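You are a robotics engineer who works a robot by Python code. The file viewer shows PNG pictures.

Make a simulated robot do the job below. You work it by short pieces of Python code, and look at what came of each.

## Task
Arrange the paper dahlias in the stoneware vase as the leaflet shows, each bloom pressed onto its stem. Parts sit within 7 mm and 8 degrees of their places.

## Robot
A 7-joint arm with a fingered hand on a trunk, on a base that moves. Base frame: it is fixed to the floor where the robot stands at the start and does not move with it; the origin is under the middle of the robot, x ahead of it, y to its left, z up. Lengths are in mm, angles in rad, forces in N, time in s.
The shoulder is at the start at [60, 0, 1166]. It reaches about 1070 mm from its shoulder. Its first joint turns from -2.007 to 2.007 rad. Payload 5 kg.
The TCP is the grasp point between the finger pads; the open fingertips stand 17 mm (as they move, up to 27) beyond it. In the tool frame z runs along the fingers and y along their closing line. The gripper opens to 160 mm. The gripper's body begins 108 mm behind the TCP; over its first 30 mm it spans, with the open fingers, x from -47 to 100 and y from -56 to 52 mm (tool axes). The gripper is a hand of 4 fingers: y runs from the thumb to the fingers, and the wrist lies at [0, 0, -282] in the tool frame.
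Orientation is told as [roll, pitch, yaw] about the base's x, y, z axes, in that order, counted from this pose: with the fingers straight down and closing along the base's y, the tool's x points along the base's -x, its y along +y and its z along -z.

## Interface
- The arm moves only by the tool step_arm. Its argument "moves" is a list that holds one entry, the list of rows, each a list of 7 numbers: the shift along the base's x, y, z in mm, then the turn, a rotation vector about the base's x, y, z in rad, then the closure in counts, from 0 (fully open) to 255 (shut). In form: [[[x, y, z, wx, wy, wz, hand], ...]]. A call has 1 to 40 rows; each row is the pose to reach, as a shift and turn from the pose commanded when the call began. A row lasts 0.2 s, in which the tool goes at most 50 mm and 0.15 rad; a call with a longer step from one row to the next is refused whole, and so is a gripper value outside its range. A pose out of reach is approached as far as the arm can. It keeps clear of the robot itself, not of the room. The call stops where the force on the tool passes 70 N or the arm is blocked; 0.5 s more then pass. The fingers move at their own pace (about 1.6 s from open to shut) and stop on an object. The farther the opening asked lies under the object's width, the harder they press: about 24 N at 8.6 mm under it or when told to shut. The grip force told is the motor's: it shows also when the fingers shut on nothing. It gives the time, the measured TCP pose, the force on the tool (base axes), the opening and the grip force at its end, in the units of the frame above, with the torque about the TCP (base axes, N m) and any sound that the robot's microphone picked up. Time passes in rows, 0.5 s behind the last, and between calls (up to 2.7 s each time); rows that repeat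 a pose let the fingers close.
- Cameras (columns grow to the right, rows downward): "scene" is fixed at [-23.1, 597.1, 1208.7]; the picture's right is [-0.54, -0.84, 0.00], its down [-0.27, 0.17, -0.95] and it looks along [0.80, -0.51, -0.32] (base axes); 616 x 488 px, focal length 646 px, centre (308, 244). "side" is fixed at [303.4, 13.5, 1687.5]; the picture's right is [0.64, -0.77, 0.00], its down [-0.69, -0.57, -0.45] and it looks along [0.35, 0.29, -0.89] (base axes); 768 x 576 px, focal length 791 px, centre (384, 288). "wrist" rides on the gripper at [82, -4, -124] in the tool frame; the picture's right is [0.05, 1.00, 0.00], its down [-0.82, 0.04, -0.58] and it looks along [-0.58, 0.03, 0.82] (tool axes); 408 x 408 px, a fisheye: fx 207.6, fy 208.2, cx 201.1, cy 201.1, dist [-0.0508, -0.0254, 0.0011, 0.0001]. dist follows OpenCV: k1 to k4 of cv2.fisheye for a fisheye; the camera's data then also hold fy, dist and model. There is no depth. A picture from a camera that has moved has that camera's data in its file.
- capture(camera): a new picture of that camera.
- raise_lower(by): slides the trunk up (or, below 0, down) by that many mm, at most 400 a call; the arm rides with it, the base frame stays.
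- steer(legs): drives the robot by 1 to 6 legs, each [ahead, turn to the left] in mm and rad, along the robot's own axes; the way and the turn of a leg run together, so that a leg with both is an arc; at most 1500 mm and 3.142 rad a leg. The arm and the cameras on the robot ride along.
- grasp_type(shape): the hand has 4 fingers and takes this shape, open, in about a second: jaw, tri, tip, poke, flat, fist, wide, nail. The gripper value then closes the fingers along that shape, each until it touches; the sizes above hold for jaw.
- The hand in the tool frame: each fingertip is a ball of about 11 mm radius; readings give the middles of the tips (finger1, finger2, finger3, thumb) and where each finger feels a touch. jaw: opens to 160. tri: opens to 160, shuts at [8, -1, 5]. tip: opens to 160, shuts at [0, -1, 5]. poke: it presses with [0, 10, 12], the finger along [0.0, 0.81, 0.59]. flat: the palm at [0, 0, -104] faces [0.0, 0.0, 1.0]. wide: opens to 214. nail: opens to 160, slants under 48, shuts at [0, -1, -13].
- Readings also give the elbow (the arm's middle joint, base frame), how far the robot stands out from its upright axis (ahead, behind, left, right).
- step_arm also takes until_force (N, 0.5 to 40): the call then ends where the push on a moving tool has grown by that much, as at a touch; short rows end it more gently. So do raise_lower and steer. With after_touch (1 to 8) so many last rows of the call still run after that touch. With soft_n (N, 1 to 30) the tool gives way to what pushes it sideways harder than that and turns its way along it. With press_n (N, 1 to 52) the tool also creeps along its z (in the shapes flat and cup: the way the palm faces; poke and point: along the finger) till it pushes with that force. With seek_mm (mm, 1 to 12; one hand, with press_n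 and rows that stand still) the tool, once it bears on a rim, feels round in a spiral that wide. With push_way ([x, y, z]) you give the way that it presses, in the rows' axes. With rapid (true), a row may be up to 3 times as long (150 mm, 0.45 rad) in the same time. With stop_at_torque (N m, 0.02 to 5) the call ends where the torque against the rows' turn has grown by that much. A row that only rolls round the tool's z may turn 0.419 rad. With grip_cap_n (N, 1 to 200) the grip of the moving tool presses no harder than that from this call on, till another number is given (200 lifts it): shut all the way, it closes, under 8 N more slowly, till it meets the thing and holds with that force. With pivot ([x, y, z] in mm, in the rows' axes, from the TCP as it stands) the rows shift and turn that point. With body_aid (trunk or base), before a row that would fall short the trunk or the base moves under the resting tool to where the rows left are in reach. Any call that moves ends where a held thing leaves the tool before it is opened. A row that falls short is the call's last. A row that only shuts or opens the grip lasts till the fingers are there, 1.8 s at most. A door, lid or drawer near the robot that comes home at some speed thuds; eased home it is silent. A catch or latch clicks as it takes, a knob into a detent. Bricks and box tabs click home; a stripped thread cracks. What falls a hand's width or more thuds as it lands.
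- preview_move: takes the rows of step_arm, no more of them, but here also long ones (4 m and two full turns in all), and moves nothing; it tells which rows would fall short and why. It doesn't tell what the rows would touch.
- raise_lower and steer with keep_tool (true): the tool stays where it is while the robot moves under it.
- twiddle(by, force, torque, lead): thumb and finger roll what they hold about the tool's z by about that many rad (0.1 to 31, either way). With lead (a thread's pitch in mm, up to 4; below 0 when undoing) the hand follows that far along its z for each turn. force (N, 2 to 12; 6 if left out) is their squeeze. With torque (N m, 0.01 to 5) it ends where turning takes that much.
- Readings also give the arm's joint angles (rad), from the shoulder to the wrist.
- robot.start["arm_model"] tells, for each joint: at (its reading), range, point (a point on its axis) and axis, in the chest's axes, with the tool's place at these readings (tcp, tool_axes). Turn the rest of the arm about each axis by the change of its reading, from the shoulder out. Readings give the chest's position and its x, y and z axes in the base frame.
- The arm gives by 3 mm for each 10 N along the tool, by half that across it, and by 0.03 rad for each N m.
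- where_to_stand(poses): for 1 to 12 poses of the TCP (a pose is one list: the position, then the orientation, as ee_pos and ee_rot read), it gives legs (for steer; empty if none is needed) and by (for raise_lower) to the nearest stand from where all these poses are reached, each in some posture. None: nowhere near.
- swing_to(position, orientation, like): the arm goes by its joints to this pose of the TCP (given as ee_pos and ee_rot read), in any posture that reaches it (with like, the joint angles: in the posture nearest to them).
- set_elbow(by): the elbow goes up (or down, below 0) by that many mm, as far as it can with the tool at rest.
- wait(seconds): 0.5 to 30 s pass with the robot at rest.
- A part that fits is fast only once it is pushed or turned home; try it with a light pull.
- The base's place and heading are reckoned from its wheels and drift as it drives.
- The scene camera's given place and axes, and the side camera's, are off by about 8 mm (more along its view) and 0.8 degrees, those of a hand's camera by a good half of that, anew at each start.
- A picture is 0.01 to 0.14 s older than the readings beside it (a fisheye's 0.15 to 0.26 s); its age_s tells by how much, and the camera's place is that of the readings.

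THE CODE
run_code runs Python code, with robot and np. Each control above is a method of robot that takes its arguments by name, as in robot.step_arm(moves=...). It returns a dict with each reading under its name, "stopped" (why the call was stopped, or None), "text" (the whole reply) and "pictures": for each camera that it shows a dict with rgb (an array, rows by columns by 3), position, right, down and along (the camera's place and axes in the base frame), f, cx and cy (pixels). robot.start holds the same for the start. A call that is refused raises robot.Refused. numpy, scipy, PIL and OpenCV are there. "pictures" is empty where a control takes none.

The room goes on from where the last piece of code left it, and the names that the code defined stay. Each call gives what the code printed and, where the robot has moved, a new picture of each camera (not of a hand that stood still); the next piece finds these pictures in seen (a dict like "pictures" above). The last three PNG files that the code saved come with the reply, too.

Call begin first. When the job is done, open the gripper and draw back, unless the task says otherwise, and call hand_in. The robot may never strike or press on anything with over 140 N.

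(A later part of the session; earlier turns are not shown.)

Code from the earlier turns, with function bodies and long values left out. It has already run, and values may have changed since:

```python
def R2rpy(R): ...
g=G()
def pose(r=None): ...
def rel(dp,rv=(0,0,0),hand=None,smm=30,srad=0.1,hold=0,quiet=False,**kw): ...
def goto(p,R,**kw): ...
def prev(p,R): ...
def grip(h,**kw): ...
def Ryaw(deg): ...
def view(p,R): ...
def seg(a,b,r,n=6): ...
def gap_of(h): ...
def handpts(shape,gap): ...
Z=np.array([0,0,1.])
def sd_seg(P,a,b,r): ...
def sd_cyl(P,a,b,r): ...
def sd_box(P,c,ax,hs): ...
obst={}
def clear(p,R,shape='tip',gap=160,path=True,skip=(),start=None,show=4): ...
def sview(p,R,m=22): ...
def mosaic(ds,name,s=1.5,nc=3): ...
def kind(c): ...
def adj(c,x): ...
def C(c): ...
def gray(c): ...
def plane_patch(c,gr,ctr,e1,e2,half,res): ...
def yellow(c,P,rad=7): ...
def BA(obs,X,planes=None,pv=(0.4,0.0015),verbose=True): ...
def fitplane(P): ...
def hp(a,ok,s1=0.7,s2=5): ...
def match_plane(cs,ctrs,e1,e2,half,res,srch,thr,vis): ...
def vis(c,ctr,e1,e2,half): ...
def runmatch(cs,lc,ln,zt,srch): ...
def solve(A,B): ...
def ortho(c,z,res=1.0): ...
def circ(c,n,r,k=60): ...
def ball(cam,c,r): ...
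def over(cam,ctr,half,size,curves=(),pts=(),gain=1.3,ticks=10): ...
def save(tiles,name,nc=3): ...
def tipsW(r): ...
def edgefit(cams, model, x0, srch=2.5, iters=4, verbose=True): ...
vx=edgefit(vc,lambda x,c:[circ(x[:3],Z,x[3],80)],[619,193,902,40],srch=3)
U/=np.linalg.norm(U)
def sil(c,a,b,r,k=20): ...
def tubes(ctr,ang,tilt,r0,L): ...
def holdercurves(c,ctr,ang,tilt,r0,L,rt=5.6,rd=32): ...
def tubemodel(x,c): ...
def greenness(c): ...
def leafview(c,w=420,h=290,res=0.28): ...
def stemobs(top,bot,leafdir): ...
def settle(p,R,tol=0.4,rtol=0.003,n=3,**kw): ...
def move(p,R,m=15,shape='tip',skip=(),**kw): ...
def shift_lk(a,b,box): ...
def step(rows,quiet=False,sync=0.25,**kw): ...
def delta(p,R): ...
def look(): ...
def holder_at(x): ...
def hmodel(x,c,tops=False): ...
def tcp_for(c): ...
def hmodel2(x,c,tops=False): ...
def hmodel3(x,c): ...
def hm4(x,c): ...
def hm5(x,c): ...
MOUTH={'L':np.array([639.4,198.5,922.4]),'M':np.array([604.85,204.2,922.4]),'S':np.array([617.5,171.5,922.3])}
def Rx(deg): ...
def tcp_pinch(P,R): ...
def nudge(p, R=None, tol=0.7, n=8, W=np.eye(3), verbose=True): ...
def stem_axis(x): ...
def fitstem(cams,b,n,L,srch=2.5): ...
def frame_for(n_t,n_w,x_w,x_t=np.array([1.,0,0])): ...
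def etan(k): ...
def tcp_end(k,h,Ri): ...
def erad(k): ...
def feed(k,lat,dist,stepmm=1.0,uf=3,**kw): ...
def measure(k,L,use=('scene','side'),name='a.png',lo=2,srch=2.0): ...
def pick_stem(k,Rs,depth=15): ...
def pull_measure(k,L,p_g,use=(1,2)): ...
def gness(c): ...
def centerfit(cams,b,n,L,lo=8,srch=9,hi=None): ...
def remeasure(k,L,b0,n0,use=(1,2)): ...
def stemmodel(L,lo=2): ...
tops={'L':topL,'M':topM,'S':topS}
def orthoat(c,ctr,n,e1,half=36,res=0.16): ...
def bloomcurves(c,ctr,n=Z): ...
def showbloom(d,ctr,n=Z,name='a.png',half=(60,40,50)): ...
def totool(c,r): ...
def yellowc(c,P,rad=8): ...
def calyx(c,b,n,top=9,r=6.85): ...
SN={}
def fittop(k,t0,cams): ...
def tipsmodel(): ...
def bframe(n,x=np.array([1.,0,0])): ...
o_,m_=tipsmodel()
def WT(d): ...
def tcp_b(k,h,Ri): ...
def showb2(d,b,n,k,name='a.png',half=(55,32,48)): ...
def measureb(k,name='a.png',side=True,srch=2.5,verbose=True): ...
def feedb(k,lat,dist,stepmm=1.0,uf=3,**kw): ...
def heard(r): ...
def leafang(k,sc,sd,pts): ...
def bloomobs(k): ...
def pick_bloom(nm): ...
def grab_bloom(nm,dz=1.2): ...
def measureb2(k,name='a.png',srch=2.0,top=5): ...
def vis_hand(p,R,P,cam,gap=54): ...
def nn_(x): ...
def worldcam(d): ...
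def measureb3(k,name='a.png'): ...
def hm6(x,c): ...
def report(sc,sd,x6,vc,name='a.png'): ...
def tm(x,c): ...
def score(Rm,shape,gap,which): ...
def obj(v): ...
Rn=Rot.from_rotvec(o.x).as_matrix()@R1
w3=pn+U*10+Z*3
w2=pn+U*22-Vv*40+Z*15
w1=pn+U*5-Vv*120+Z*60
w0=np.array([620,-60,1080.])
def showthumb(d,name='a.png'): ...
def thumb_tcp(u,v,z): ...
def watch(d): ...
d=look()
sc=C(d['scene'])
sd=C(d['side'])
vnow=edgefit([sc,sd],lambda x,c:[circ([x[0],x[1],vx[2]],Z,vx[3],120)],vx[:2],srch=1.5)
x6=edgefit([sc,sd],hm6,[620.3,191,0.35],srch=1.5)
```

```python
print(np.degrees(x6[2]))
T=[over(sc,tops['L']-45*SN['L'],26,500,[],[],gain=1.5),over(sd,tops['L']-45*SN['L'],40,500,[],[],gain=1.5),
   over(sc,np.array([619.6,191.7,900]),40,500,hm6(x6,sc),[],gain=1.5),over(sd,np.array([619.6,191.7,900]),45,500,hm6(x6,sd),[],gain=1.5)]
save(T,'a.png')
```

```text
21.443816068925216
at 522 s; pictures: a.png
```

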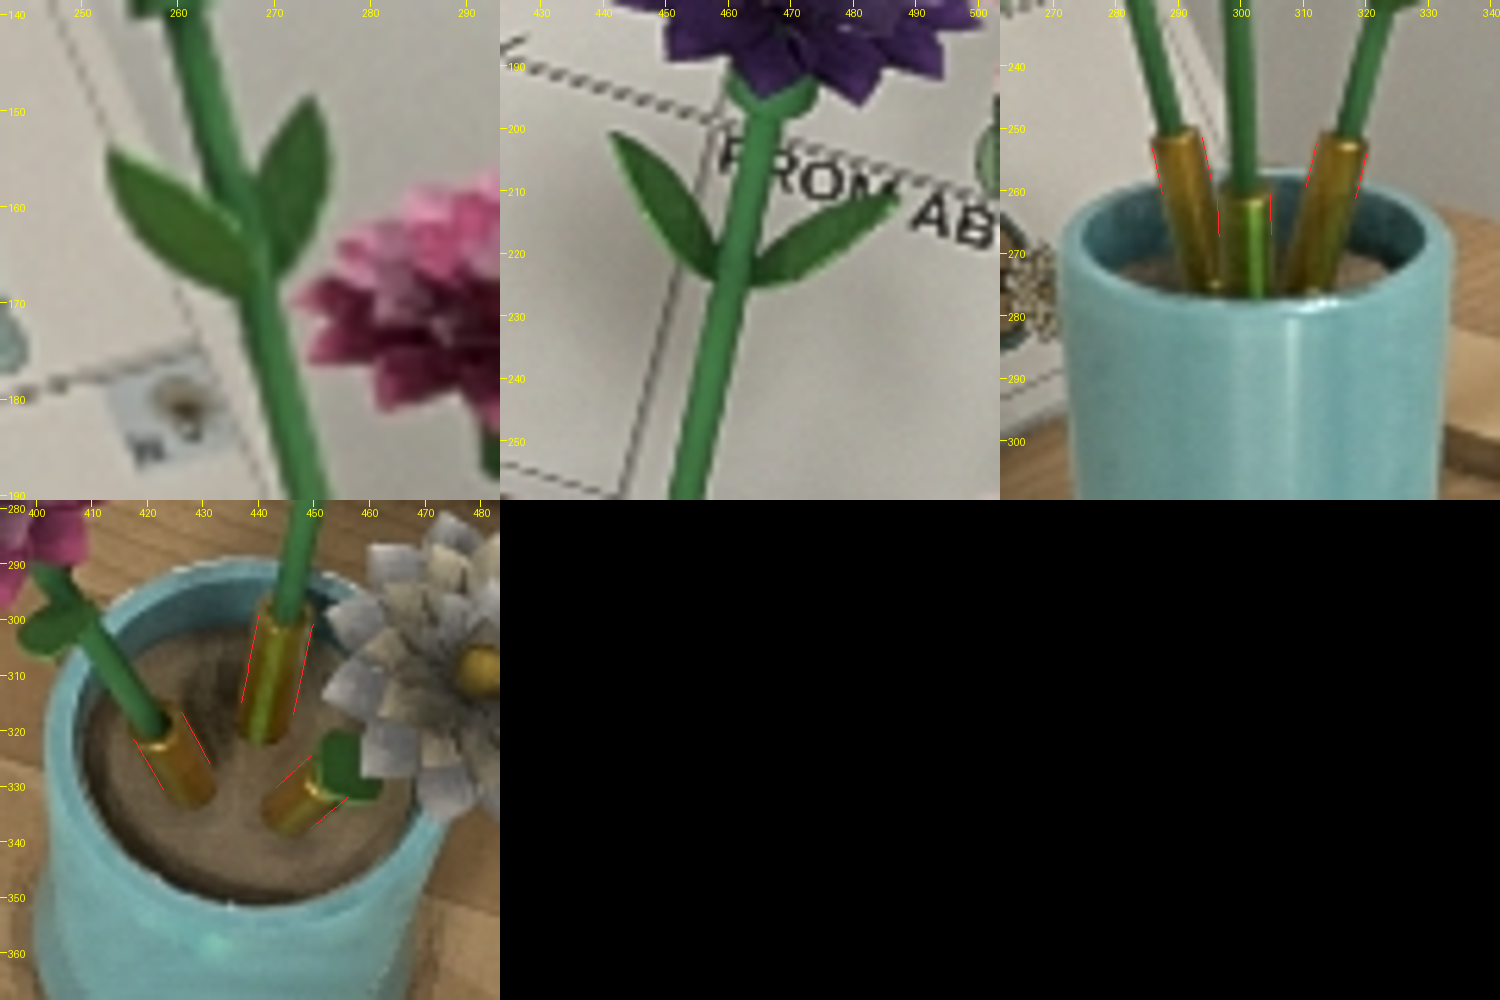

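```python
leafang('L',sc,sd,[((252.7,153.3),(440.8,200.4)),((273.9,148.2),(487.5,210.6))])
leafang('L',sc,sd,[((252.6,153.2),(445.2,199.3)),((275.4,147.5),(491,212))])
print(U,etan('L'),erad('L'))
report(sc,sd,[x6[0],x6[1],np.radians(20.1)],vnow,name='b.png')
print(list(obst.keys()))
print(w0,w1,w2,w3)
print(g.last['text'])
```

```text
L span 45.53447389570946 turn ccw deg 5.0206793922699795 [array([0., 0.]), array([-0. , -0.1])] [array([-0.1, -0.1]), array([0. , 0.2])]
L span 45.26503930008008 turn ccw deg 0.6265202705979807 [array([0.1, 0. ]), array([-0. , -0.1])] [array([0.1, 0.1]), array([-0. , -0.2])]
[0.94 0.34 0.  ] [-0.35  0.94  0.  ] [ 0.91  0.34 -0.25]
L calyx [ 677.41  216.16 1062.43] off tube axis (tan,rad,axial) [3.01 5.66 0.32] dev (foot,head) for tilt 14/14.65/15 [(8.0, 8.9), (6.5, 7.1), (5.5, 6.1)]
M calyx [ 579.07  222.94 1023.4 ] off tube axis (tan,rad,axial) [ 2.01  4.31 -0.28] dev (foot,head) for tilt 14/14.65/15 [(6.0, 6.9), (4.8, 5.5), (4.1, 4.6)]
S calyx [614.28 152.46 985.89] off tube axis (tan,rad,axial) [1.5  2.67 0.42] dev (foot,head) for tilt 14/14.65/15 [(3.7, 4.6), (3.0, 3.6), (2.5, 3.0)]
['table', 'leaflet', 'vase', 'rack', 'stemL', 'stemM', 'stemS', 'bloomL', 'bloomM', 'bloomS', 'tubeL', 'tubeM', 'tubeS', 'board']
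[ 620.  -60. 1080.] [716.46   6.27 953.09] [704.88  87.24 908.09] [679.85 120.66 896.09]
time_s: 521.5
ee_pos: [420.4, -202.9, 1119.1]
ee_rot: [0.003, -0.002, -1.049]
force: [-0.5, -0.7, 0.3]
mean force: [0.02, 0.22, -0.7]
torque: [-0.01, 0.03, -0.01]
finger_gap: 158.8
grasp_force: 0.0
shape: tip
fingertips: [[29.2, 124.7, -14.0], [-0.2, 90.1, 5.6], [-30.1, 122.5, -12.2], [0.5, -93.4, 4.5]]
joint angles: [-0.096, 0.171, -0.653, 2.164, -0.12, 0.984, -1.428]
elbow: [157.7, -16.0, 1630.3]
trunk travel left (down, up): [-865.0, 125.0]
robot x, y, heading: [2.4, 1.8, -0.001]
stands out: [559.0, 302.0, 345.0, 345.0]
chest position: [-0.2, -0.4, 1256.1]
chest axes: [[1.0, 0.0, 0.0], [0.0, 1.0, 0.0], [0.0, 0.0, 1.0]]
at 522 s; pictures: b.png
```

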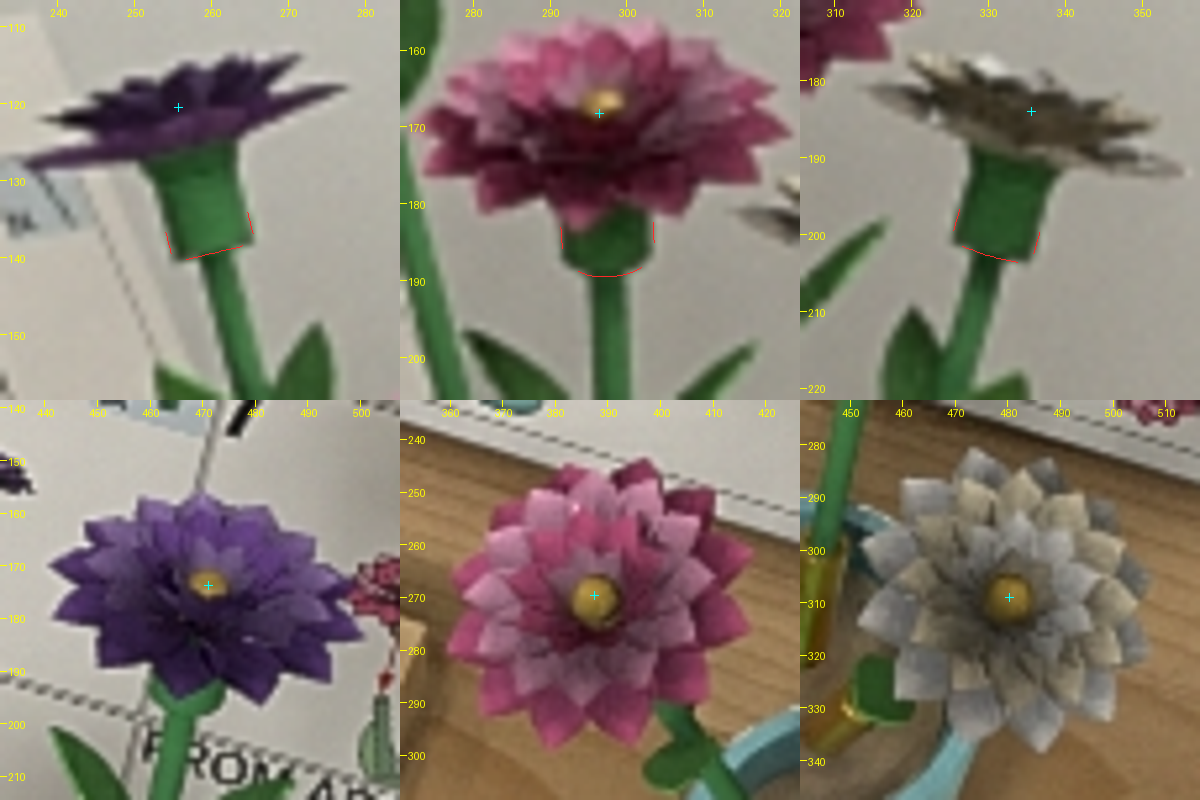

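```python
import types
fn=[k for k,v in globals().items() if isinstance(v,types.FunctionType)]
print(fn)
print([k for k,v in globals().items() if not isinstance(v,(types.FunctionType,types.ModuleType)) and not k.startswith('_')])
import linecache
ks=[k for k in linecache.cache.keys() if not k.endswith('.py')]
print(len(ks),ks[-40:])
print(report.__code__.co_filename)
```

```text
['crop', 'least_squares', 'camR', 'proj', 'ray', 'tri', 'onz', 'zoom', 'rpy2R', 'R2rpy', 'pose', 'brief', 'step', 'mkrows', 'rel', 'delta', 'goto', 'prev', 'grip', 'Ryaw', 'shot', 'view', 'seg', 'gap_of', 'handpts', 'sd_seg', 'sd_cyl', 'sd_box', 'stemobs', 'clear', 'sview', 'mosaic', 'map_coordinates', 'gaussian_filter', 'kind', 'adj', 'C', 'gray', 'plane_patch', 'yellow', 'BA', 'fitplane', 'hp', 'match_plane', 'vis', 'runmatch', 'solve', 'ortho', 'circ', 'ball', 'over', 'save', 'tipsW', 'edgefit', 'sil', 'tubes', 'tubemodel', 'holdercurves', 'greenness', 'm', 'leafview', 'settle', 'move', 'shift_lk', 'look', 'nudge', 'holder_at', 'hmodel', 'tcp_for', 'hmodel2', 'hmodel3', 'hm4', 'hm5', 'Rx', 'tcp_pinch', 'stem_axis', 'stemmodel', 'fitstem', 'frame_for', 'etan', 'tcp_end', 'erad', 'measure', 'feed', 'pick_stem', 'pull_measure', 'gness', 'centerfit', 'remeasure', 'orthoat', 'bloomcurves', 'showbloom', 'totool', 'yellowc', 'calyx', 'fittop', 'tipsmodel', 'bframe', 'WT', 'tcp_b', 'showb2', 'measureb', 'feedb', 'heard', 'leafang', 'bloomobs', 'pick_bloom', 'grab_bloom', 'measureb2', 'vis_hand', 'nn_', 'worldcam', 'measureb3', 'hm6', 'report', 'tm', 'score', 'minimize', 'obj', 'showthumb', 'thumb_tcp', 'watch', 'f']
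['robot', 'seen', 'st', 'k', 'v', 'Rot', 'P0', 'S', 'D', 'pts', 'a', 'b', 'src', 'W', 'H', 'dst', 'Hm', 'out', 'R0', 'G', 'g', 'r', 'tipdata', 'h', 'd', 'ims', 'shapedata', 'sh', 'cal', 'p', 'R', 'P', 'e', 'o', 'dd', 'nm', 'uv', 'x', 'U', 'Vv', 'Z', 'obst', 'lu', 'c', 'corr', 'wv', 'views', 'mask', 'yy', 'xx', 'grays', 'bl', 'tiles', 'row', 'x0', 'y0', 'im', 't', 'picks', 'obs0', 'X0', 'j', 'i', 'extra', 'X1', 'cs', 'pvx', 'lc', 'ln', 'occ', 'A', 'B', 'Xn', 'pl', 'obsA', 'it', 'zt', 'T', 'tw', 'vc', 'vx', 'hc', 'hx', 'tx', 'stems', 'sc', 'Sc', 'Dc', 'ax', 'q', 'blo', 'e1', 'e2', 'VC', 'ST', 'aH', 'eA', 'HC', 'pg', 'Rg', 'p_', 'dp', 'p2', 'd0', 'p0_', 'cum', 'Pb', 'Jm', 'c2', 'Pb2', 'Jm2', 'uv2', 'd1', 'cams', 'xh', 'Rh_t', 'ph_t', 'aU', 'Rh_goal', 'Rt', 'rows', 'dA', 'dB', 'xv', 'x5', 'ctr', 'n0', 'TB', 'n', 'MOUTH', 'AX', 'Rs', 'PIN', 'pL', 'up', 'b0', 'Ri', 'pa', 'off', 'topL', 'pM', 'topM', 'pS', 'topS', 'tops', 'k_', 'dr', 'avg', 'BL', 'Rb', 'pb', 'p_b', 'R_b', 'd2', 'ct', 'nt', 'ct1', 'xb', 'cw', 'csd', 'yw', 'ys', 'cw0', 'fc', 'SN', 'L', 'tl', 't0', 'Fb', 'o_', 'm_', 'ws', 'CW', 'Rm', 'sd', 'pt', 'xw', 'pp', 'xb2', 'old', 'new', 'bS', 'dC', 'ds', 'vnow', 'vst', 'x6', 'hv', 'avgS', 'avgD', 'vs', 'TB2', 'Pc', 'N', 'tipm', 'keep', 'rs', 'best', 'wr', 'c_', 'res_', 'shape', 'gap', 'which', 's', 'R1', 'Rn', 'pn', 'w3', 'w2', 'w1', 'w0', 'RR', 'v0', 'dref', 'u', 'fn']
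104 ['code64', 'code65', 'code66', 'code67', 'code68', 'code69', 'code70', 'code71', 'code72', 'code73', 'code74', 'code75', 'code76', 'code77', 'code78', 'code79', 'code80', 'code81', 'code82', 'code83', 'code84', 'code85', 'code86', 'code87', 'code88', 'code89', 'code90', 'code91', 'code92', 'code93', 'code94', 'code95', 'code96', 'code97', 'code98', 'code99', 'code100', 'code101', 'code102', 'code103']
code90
at 522 s; pictures: none, as the robot has not moved
```

```python
dref2=d
k='L'; g.cn=np.array([0.005,0.04,-1]); g.cn/=np.linalg.norm(g.cn); g.cb=np.array([0.3,-0.3,25.0])
bL=np.array([677.41,216.16,1062.43])
SN['L']=(bL-MOUTH['L'])/np.linalg.norm(bL-MOUTH['L']); tops['L']=bL+11.5*SN['L']; obst['bloomL']=bloomobs('L')
print(SN['L'],tops['L'])
Ri=frame_for(g.cn,SN[k],-erad(k)); print(np.degrees(R2rpy(Ri)))
pt=tcp_b(k,-11.7,Ri)-erad(k)*1.0
clear(pt,Ri,gap=gap_of(135),path=False)
move((450,100,1170),Ryaw(-10),hand=135)
move((480,280,1170),Ryaw(20)@Rx(-2))
move((620,250,1160),Ryaw(20.7)@Rx(-2))
r=prev(pt+SN[k]*40,Ri)
move(pt+SN[k]*40,Ri,smm=15,srad=0.06,hold=1)
print(g.last['elbow'],g.last['joint angles'],g.last['fingertips'])
```

```text
[0.26 0.12 0.96] [ 680.4   217.55 1073.45]
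[ 1.06 16.9  20.62]
clear [('bloomL', (7.2, 'f0', 1.0)), ('stemL', (29.4, 'thumb', 1.0)), ('bloomM', (61.2, 'f0', 1.0)), ('bloomS', (79.3, 'thumb', 1.0))]
clear [('bloomM', (122.2, 'idle-30', 0.92)), ('stemM', (149.1, 'idle-30', 0.96)), ('bloomS', (156.8, 'idle-30', 0.75))]
t 524.2 pos [450.5, 102.6, 1166.2] rot [-0.005, 0.008, -0.173] F [-0.9, 0.5, 0.0] T [0.01, 0.02, 0.03] gap 75.0 gf 0.1 stop None
clear [('bloomM', (118.2, 'thumb', 1.0)), ('stemM', (141.5, 'thumb', 1.0)), ('bloomL', (162.2, 'idle-30', 0.0))]
t 526.0 pos [478.6, 276.6, 1172.5] rot [0.037, -0.007, 0.349] F [0.2, -1.2, -0.3] T [0.03, -0.02, 0.02] gap 75.1 gf 0.1 stop None
clear [('bloomL', (49.6, 'thumb', 1.0)), ('stemL', (80.3, 'thumb', 1.0)), ('bloomM', (87.5, 'thumb', 0.79))]
t 527.4 pos [620.8, 253.6, 1162.6] rot [0.035, 0.002, 0.364] F [0.6, 0.2, -0.5] T [0.03, 0.01, -0.03] gap 75.1 gf 0.1 stop None
every row is in reach
fingertips at the last pose, as now bent (base frame): [[629.0, 329.0, 1149.0], [676.0, 265.0, 1118.0], [683.0, 346.0, 1128.0], [711.0, 173.0, 1118.0]]
clear [('bloomL', (25.3, 'thumb', 0.88)), ('stemL', (52.0, 'thumb', 0.83)), ('bloomM', (88.8, 'f0', 0.75))]
t 529.2 pos [693.3, 221.3, 1121.4] rot [0.022, 0.292, 0.362] F [-0.3, 0.1, -0.5] T [-0.04, 0.01, 0.01] gap 75.1 gf 0.0 stop None
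[393.8, 129.5, 1412.9] [-0.391, 1.058, -0.18, 0.674, -0.569, 2.114, -2.375] [[29.3, 125.3, -14.5], [0.6, 48.5, 5.9], [-30.0, 122.5, -12.3], [0.8, -49.5, 4.2]]
at 529 s; pictures: scene, wrist, side
```

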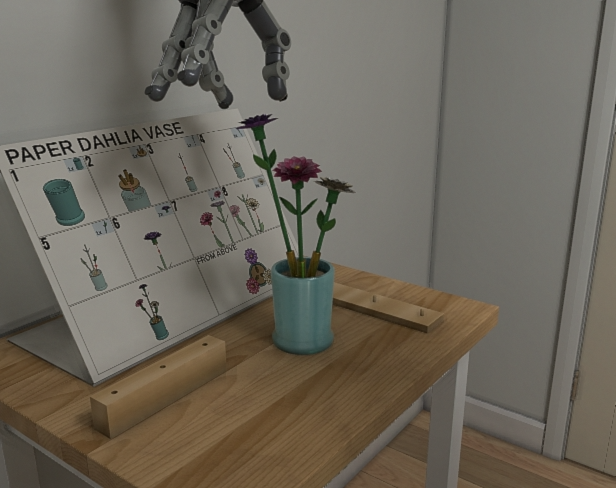

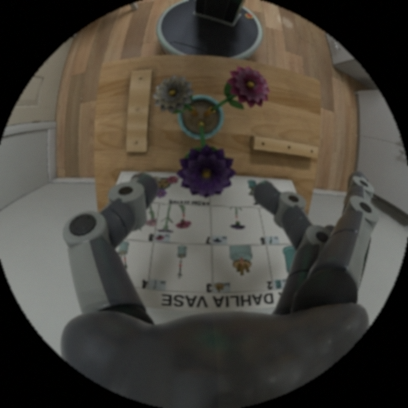

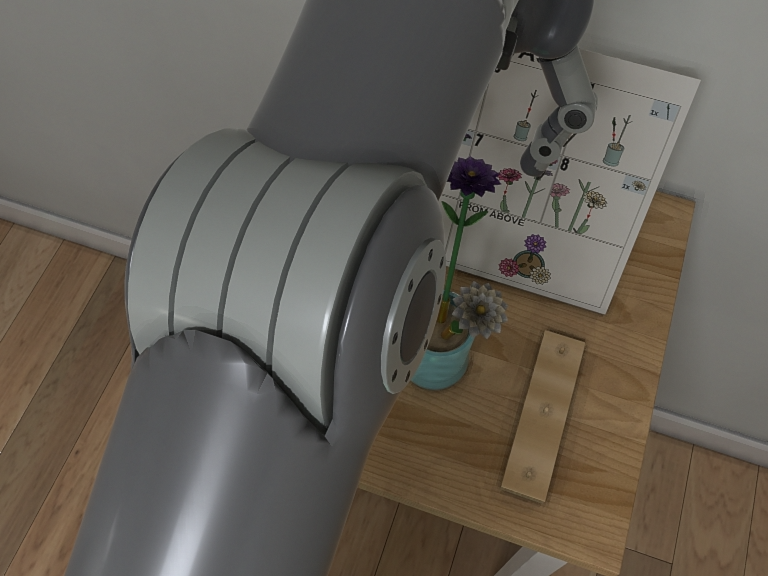

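```python
move(pt+SN[k]*12,Ri,smm=8,m=4,hold=1)
move(pt,Ri,smm=3,m=4,hold=1)
nudge(pt,tol=0.9,n=4,W=np.array([erad(k),0.6*etan(k),0.7*SN[k]]),verbose=False)
d=look(); p,R=pose()
print('bloom foot in tool',R.T@(bL-p), g.last['fingertips'])
def purple(d):
    s1=shift_lk(dref2['scene']['rgb'],d['scene']['rgb'],(250,146,280,172)); s2=shift_lk(dref2['side']['rgb'],d['side']['rgb'],(452,200,490,240))
    print('leaf shifts scene',s1,'side',s2,'tubes',shift_lk(dref2['scene']['rgb'],d['scene']['rgb'],(283,248,321,274)))
purple(d)
Fb=bframe(g.cn); cbm=R.T@(bL-p); ct=cbm+19.5*g.cn
save([over(WT(d),np.array([0,0,5.]),55,500,[],list(ct+np.vstack([o_,m_,[[0,0,4]]])@Fb.T),gain=1.8)]+[over(C(d[q]),bL,55,500,[],list(tipsW(g.last)[[1,3]]),gain=1.5) for q in('scene','side')],'a.png')
```

```text
clear [('bloomL', (7.9, 'f0', 1.0)), ('stemL', (37.2, 'thumb', 1.0)), ('bloomM', (69.2, 'f0', 1.0))]
t 530.4 pos [686.4, 217.5, 1096.0] rot [0.023, 0.289, 0.36] F [0.1, 0.5, -0.4] T [-0.01, 0.02, 0.02] gap 75.1 gf 0.1 stop None
clear [('bloomL', (5.5, 'f0', 0.0)), ('stemL', (29.4, 'thumb', 1.0)), ('bloomM', (61.2, 'f0', 1.0))]
t 531.5 pos [684.0, 215.8, 1086.5] rot [0.016, 0.298, 0.359] F [-0.1, -0.7, -0.6] T [-0.02, -0.01, 0.01] gap 75.1 gf 0.0 stop None
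t 533.7 pos [683.1, 217.9, 1084.4] rot [0.016, 0.295, 0.358] F [-0.7, -0.3, 0.0] T [0.01, 0.01, -0.01] gap 75.1 gf 0.0 stop None
bloom foot in tool [-0.73 -0.01 22.85] [[29.3, 125.3, -14.5], [0.6, 48.5, 5.9], [-30.0, 122.5, -12.3], [0.8, -49.5, 4.2]]
leaf shifts scene [ 0.06 -0.07] side [-0.   -0.01] tubes [-0.01 -0.23]
at 534 s; pictures: scene, wrist, side, a.png
```

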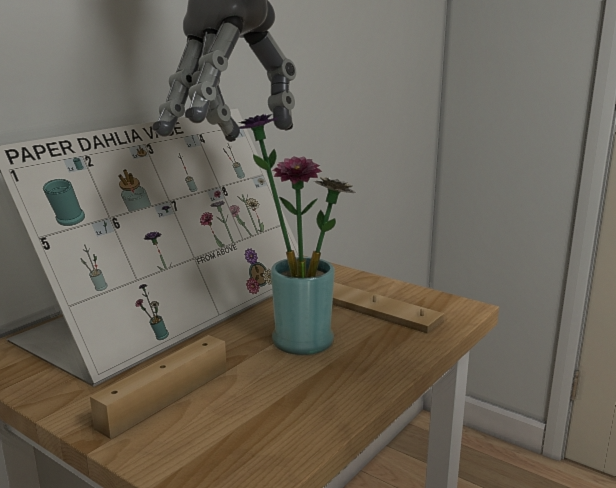

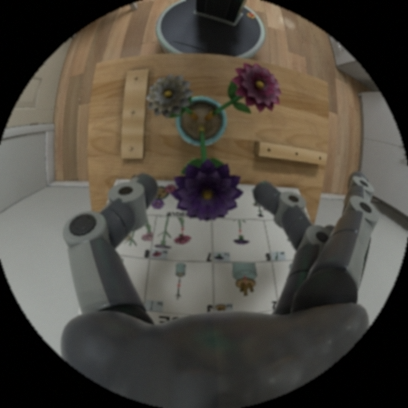

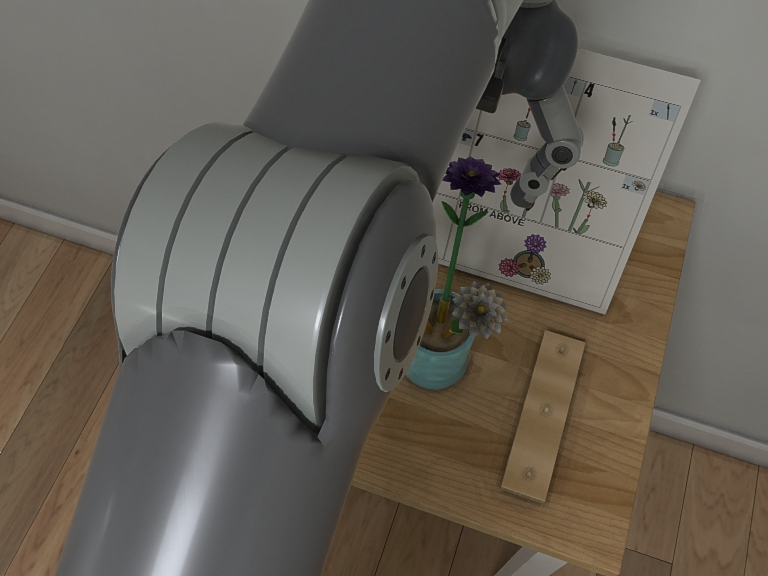

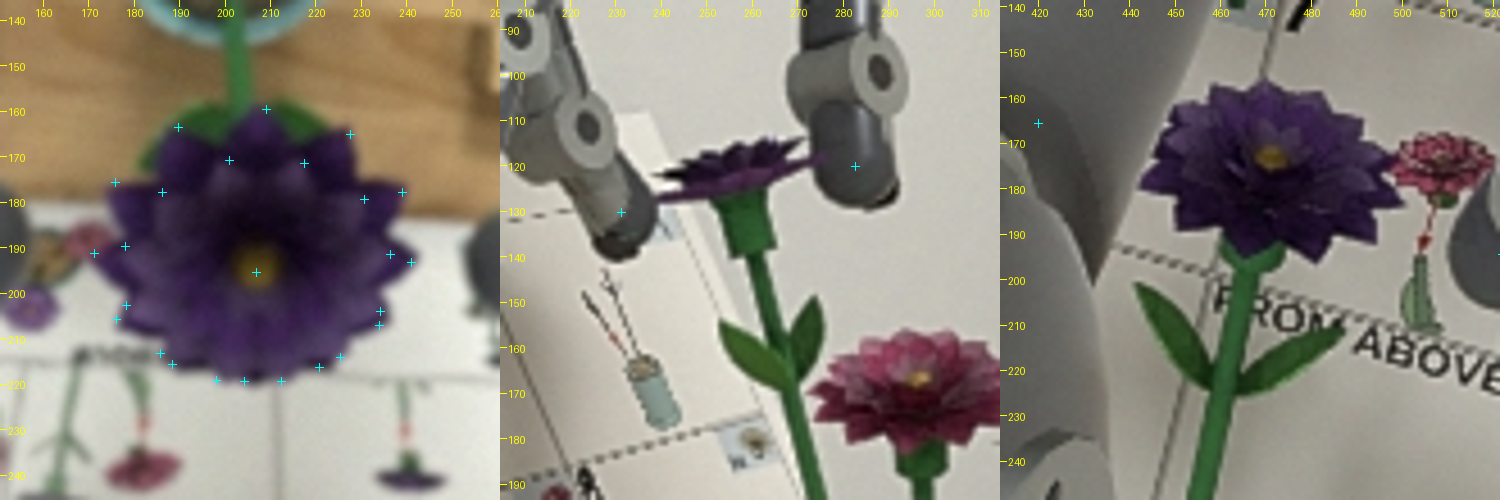

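```python
pt2=pt+SN[k]*0.2-etan(k)*0.5+erad(k)*0.5
rel(pt2-pose()[0],smm=1.5,hold=1)
nudge(pt2,tol=0.8,n=4,W=np.array([erad(k),0.6*etan(k),0.8*SN[k]]),verbose=False)
p,R=pose(); print('bloom foot in tool',R.T@(bL-p))
def lookp():
    d=look(); p,R=pose(); purple(d)
    save([over(WT(d),np.array([0,0,5.]),55,500,[],[],gain=1.8)]+[over(C(d[q]),bL-SN['L']*10,45,500,[],[],gain=1.5,ticks=5) for q in('scene','side')],'a.png'); return d
if abs((R.T@(bL-p))[2]-25)<1.3 and abs((R.T@(bL-p))[0])<1.6:
    step([[0,0,0,0,0,0,152]]*2,quiet=True)
    r=step([[0,0,0,0,0,0,190]]*8,grip_cap_n=4); print(r['fingertips'],r.get('touch'))
d=lookp()
```

```text
t 535.0 pos [684.6, 218.4, 1087.5] rot [0.017, 0.295, 0.36] F [0.4, -0.2, 0.3] T [-0.02, 0.03, 0.0] gap 75.1 gf 0.1 stop None
t 537.3 pos [684.0, 218.4, 1086.6] rot [0.015, 0.298, 0.357] F [-0.9, -0.4, 0.0] T [0.02, -0.03, -0.02] gap 75.1 gf 0.0 stop None
bloom foot in tool [-0.45 -0.17 25.15]
t 540.3 pos [684.1, 218.5, 1086.8] rot [0.016, 0.294, 0.359] F [-0.3, -0.2, 0.6] T [0.0, -0.02, 0.0] gap 54.0 gf 4.4 stop None
[[29.9, 106.0, -0.9], [0.4, 36.6, 6.4], [-30.2, 105.2, -1.1], [0.4, -38.9, 4.3]] [None, [0.4, 27.7, 5.0], None, [-2.4, -29.4, 4.3]]
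leaf shifts scene [ 0.06 -0.26] side [ 0.06 -0.1 ] tubes [-0.01 -0.21]
at 541 s; pictures: scene, wrist, side, a.png
```

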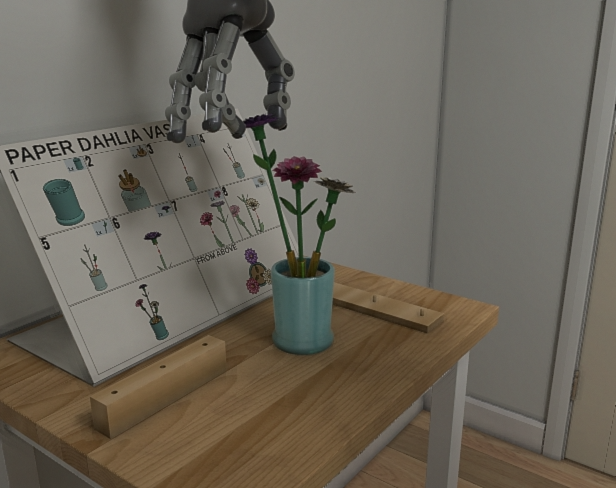

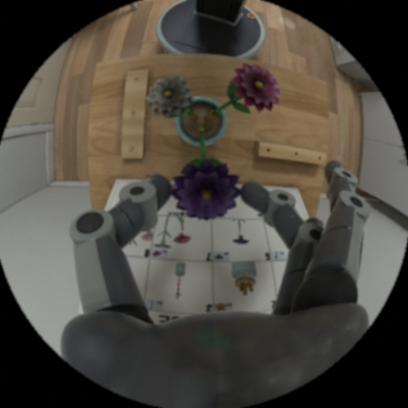

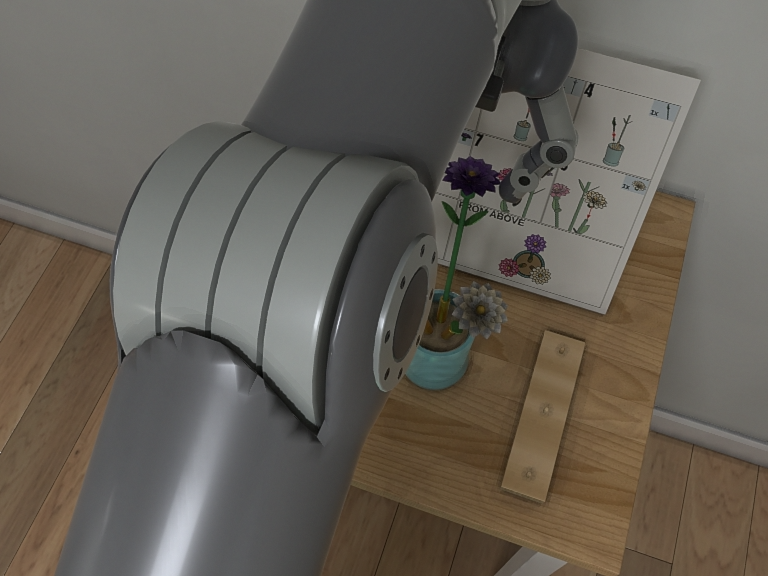

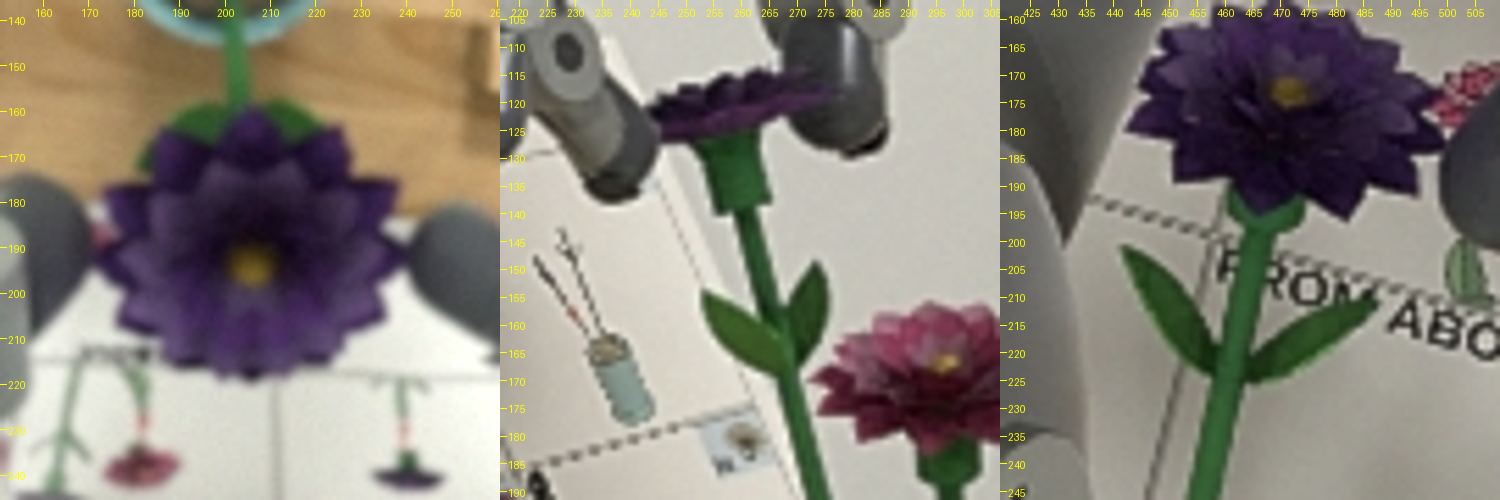

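```python
dp=-3.3*etan(k)-0.6*erad(k); w=SN[k]*np.radians(-4.5)+np.cross(SN[k],dp)/175
p_before=pose()[0]
r=step([[*(dp*i/6),*(w*i/6),190] for i in range(1,7)]+[[*dp,*w,190]]); print(r.get('touch'))
e=pose()[0]-p_before; print('moved tan,rad,ax',e@etan(k),e@erad(k),e@SN[k])
d=lookp()
```

```text
t 542.4 pos [683.9, 215.2, 1085.3] rot [0.014, 0.29, 0.278] F [-0.5, -0.7, 0.6] T [0.02, -0.01, 0.01] gap 53.9 gf 3.7 stop None
[None, [1.4, 28.6, 5.1], None, [-1.4, -28.0, 4.3]]
moved tan,rad,ax -3.0170442023543536 -0.9285657665419667 -1.8877271873929549
leaf shifts scene [ 1.88 -0.28] side [2.83 1.12] tubes [-0.1  -0.26]
at 543 s; pictures: scene, wrist, side, a.png
```

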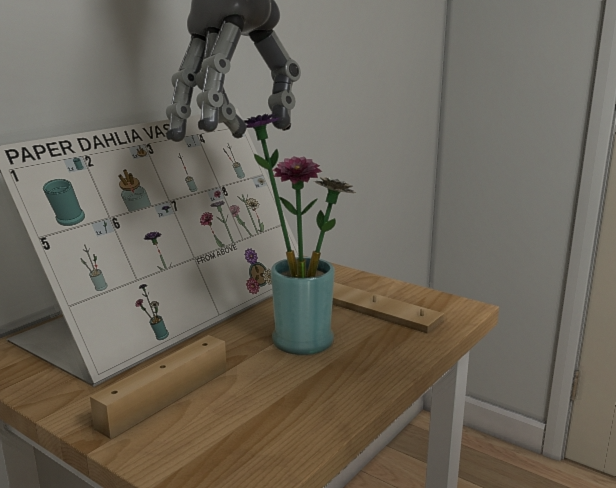

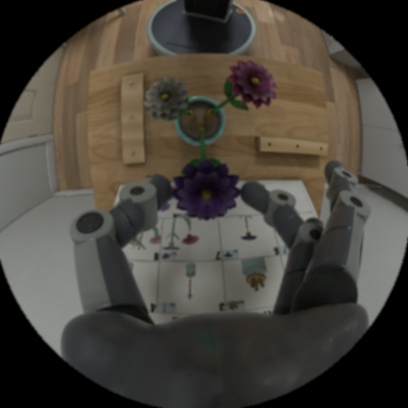

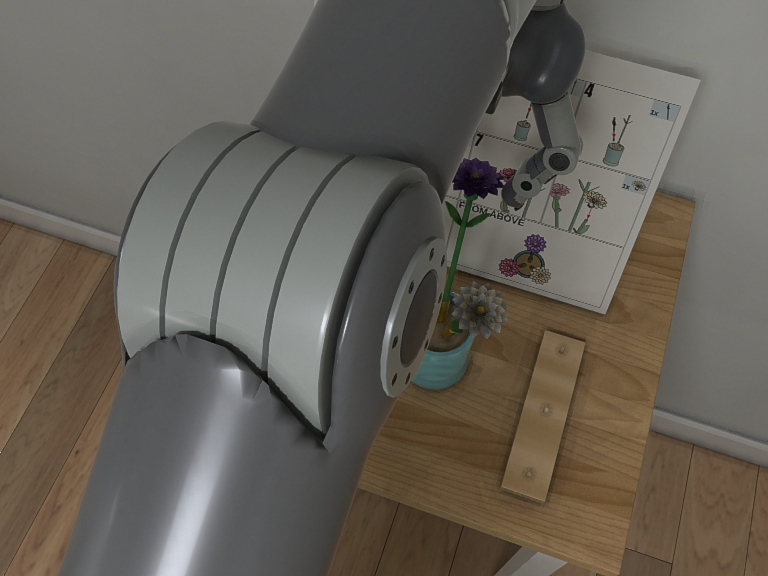

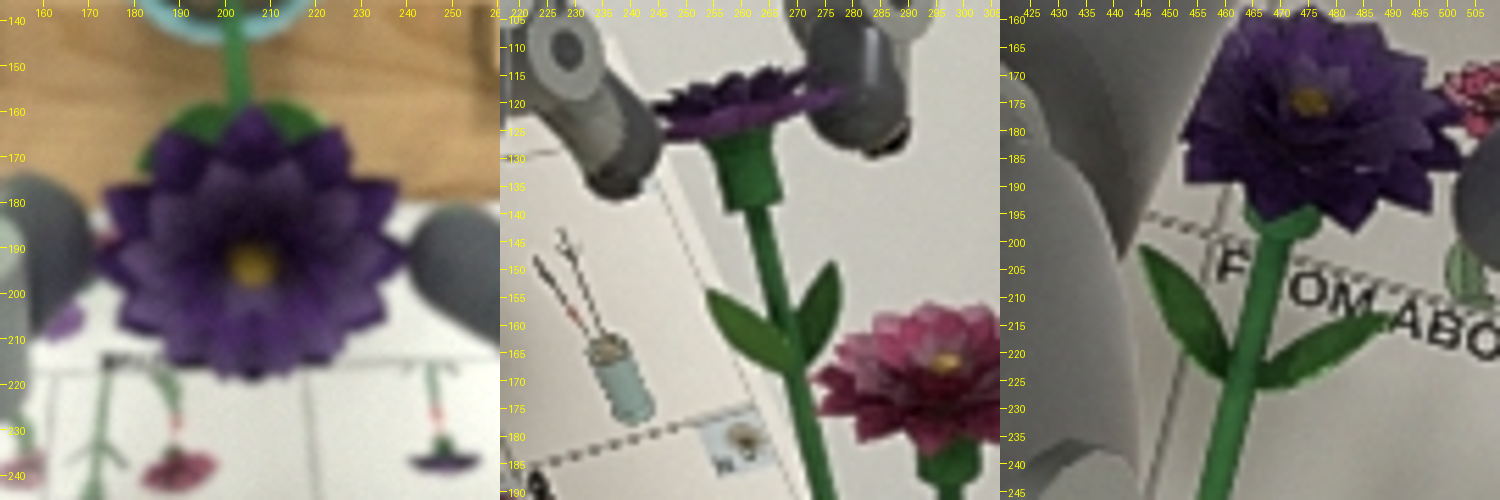

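```python
r=step([[0,0,0,0,0,0,h_] for h_ in (175,170,165,160,150,135,135)]); print(r.get('touch'))
d=look(); purple(d)
rel(SN[k]*40,smm=8,hold=1)
d=lookp()
```

```text
t 545.0 pos [683.9, 215.4, 1085.2] rot [0.016, 0.29, 0.278] F [-0.6, 0.4, -0.1] T [-0.02, 0.0, 0.0] gap 74.5 gf 0.1 stop None
None
leaf shifts scene [ 1.84 -0.31] side [2.45 1.14] tubes [-0.1  -0.27]
t 547.1 pos [693.2, 219.7, 1124.2] rot [0.014, 0.29, 0.278] F [-0.5, -0.7, -0.1] T [0.01, -0.02, 0.01] gap 74.7 gf 0.1 stop None
leaf shifts scene [ 1.84 -0.29] side [2.45 1.13] tubes [-0.1  -0.27]
at 548 s; pictures: scene, wrist, side, a.png
```

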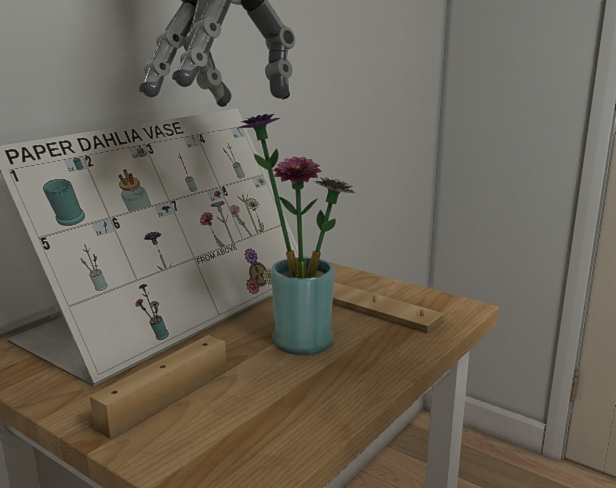

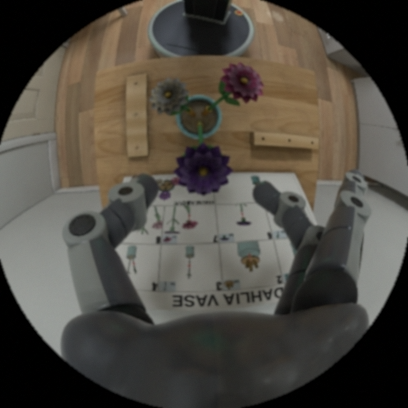

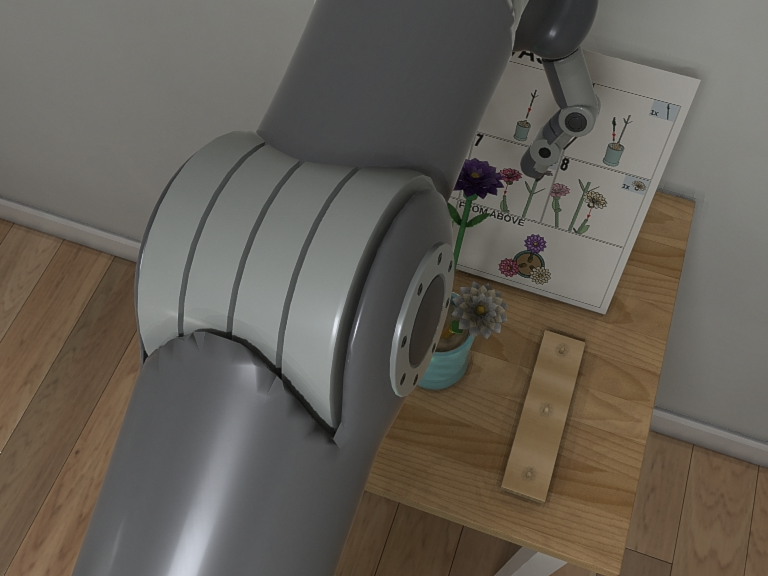

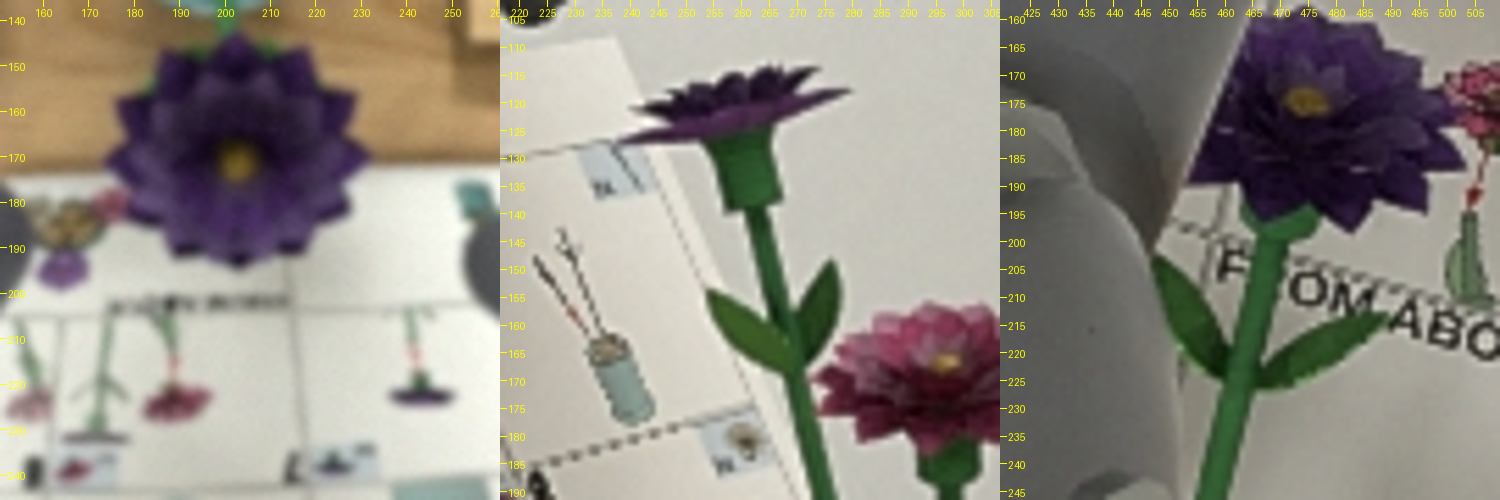

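```python
move((660,220,1175),pose()[1],smm=15)
move((480,200,1175),Ryaw(10),smm=25)
move((430,0,1160),Ryaw(-30),smm=30)
move((420,-200,1120),Ryaw(-60),hand=0,hold=2)
r=robot.wait(seconds=10); g.last=r
d=look(); purple(d)
sc=C(d['scene']); sd=C(d['side'])
SN['L']=(np.array([677.6,213.0,1062.8])-MOUTH['L']); SN['L']/=np.linalg.norm(SN['L']); tops['L']=np.array([677.6,213.0,1062.8])+11.5*SN['L']
vnow=edgefit([sc,sd],lambda x,c:[circ([x[0],x[1],vx[2]],Z,vx[3],120)],vx[:2],srch=1.5)
x6=edgefit([sc,sd],hm6,[619.6,191.7,0.37],srch=1.5); print(np.degrees(x6[2]))
report(sc,sd,x6,vnow)
report(sc,sd,[x6[0],x6[1],np.radians(20.1)],vnow)
save([over(sc,tops['L']-45*SN['L'],26,600,[],[],gain=1.5,ticks=5),over(sd,tops['L']-45*SN['L'],40,600,[],[],gain=1.5,ticks=5)],'b.png',2)
```

```text
clear [('bloomL', (25.0, 'f0', 0.0)), ('stemL', (54.5, 'thumb', 0.0)), ('bloomM', (92.0, 'f0', 0.0))]
t 549.2 pos [659.8, 220.8, 1174.4] rot [0.017, 0.289, 0.273] F [-0.5, 0.2, -0.7] T [0.02, 0.0, -0.01] gap 74.7 gf 0.0 stop None
clear [('bloomL', (65.6, 'thumb', 0.0)), ('stemL', (93.3, 'thumb', 0.0)), ('bloomM', (105.7, 'f0', 0.25))]
t 551.2 pos [480.0, 199.6, 1175.9] rot [0.003, -0.004, 0.172] F [1.0, 0.4, 0.8] T [-0.03, 0.02, 0.01] gap 74.8 gf 0.1 stop None
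clear [('bloomM', (119.8, 'idle-30', 0.54)), ('stemM', (145.0, 'idle-30', 0.46)), ('bloomL', (158.9, 'idle-30', 0.62))]
t 553.0 pos [430.1, -2.1, 1161.3] rot [0.0, 0.001, -0.522] F [-0.2, -1.2, 0.3] T [-0.01, 0.02, 0.0] gap 74.8 gf 0.1 stop None
clear [('bloomM', (160.0, 'idle-30', 0.0)), ('bloomS', (170.9, 'idle-30', 0.0)), ('bloomL', (186.5, 'idle-30', 0.0))]
t 554.9 pos [420.9, -198.8, 1120.4] rot [0.002, 0.006, -1.046] F [0.5, 0.6, 0.3] T [-0.04, -0.02, -0.03] gap 159.2 gf 0.0 stop None
leaf shifts scene [ 1.78 -0.1 ] side [2.48 1.08] tubes [-0.09  0.01]
fit [619.63 191.59] mad 0.37 136
fit [619.64 191.92   0.38] mad 0.13 204
22.0482194428712
L calyx [ 678.3   212.76 1062.56] off tube axis (tan,rad,axial) [-2.58  5.17  0.32] dev (foot,head) for tilt 14/14.65/15 [(7.4, 8.2), (5.8, 6.3), (4.8, 5.2)]
M calyx [ 578.89  222.96 1023.38] off tube axis (tan,rad,axial) [ 0.69  4.4  -0.28] dev (foot,head) for tilt 14/14.65/15 [(5.9, 6.9), (4.6, 5.3), (3.8, 4.4)]
S calyx [614.11 152.55 985.85] off tube axis (tan,rad,axial) [0.03 2.81 0.42] dev (foot,head) for tilt 14/14.65/15 [(3.3, 4.4), (2.5, 3.3), (1.9, 2.6)]
L calyx [ 678.3   212.76 1062.56] off tube axis (tan,rad,axial) [-0.64  5.16  0.31] dev (foot,head) for tilt 14/14.65/15 [(7.0, 7.8), (5.3, 5.8), (4.2, 4.6)]
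M calyx [ 578.89  222.96 1023.38] off tube axis (tan,rad,axial) [ 2.29  4.39 -0.28] dev (foot,head) for tilt 14/14.65/15 [(6.2, 7.1), (5.0, 5.6), (4.2, 4.7)]
S calyx [614.11 152.55 985.85] off tube axis (tan,rad,axial) [1.29 2.8  0.42] dev (foot,head) for tilt 14/14.65/15 [(3.6, 4.5), (2.8, 3.5), (2.3, 2.8)]
at 566 s; pictures: scene, wrist, side, a.png, b.png
```

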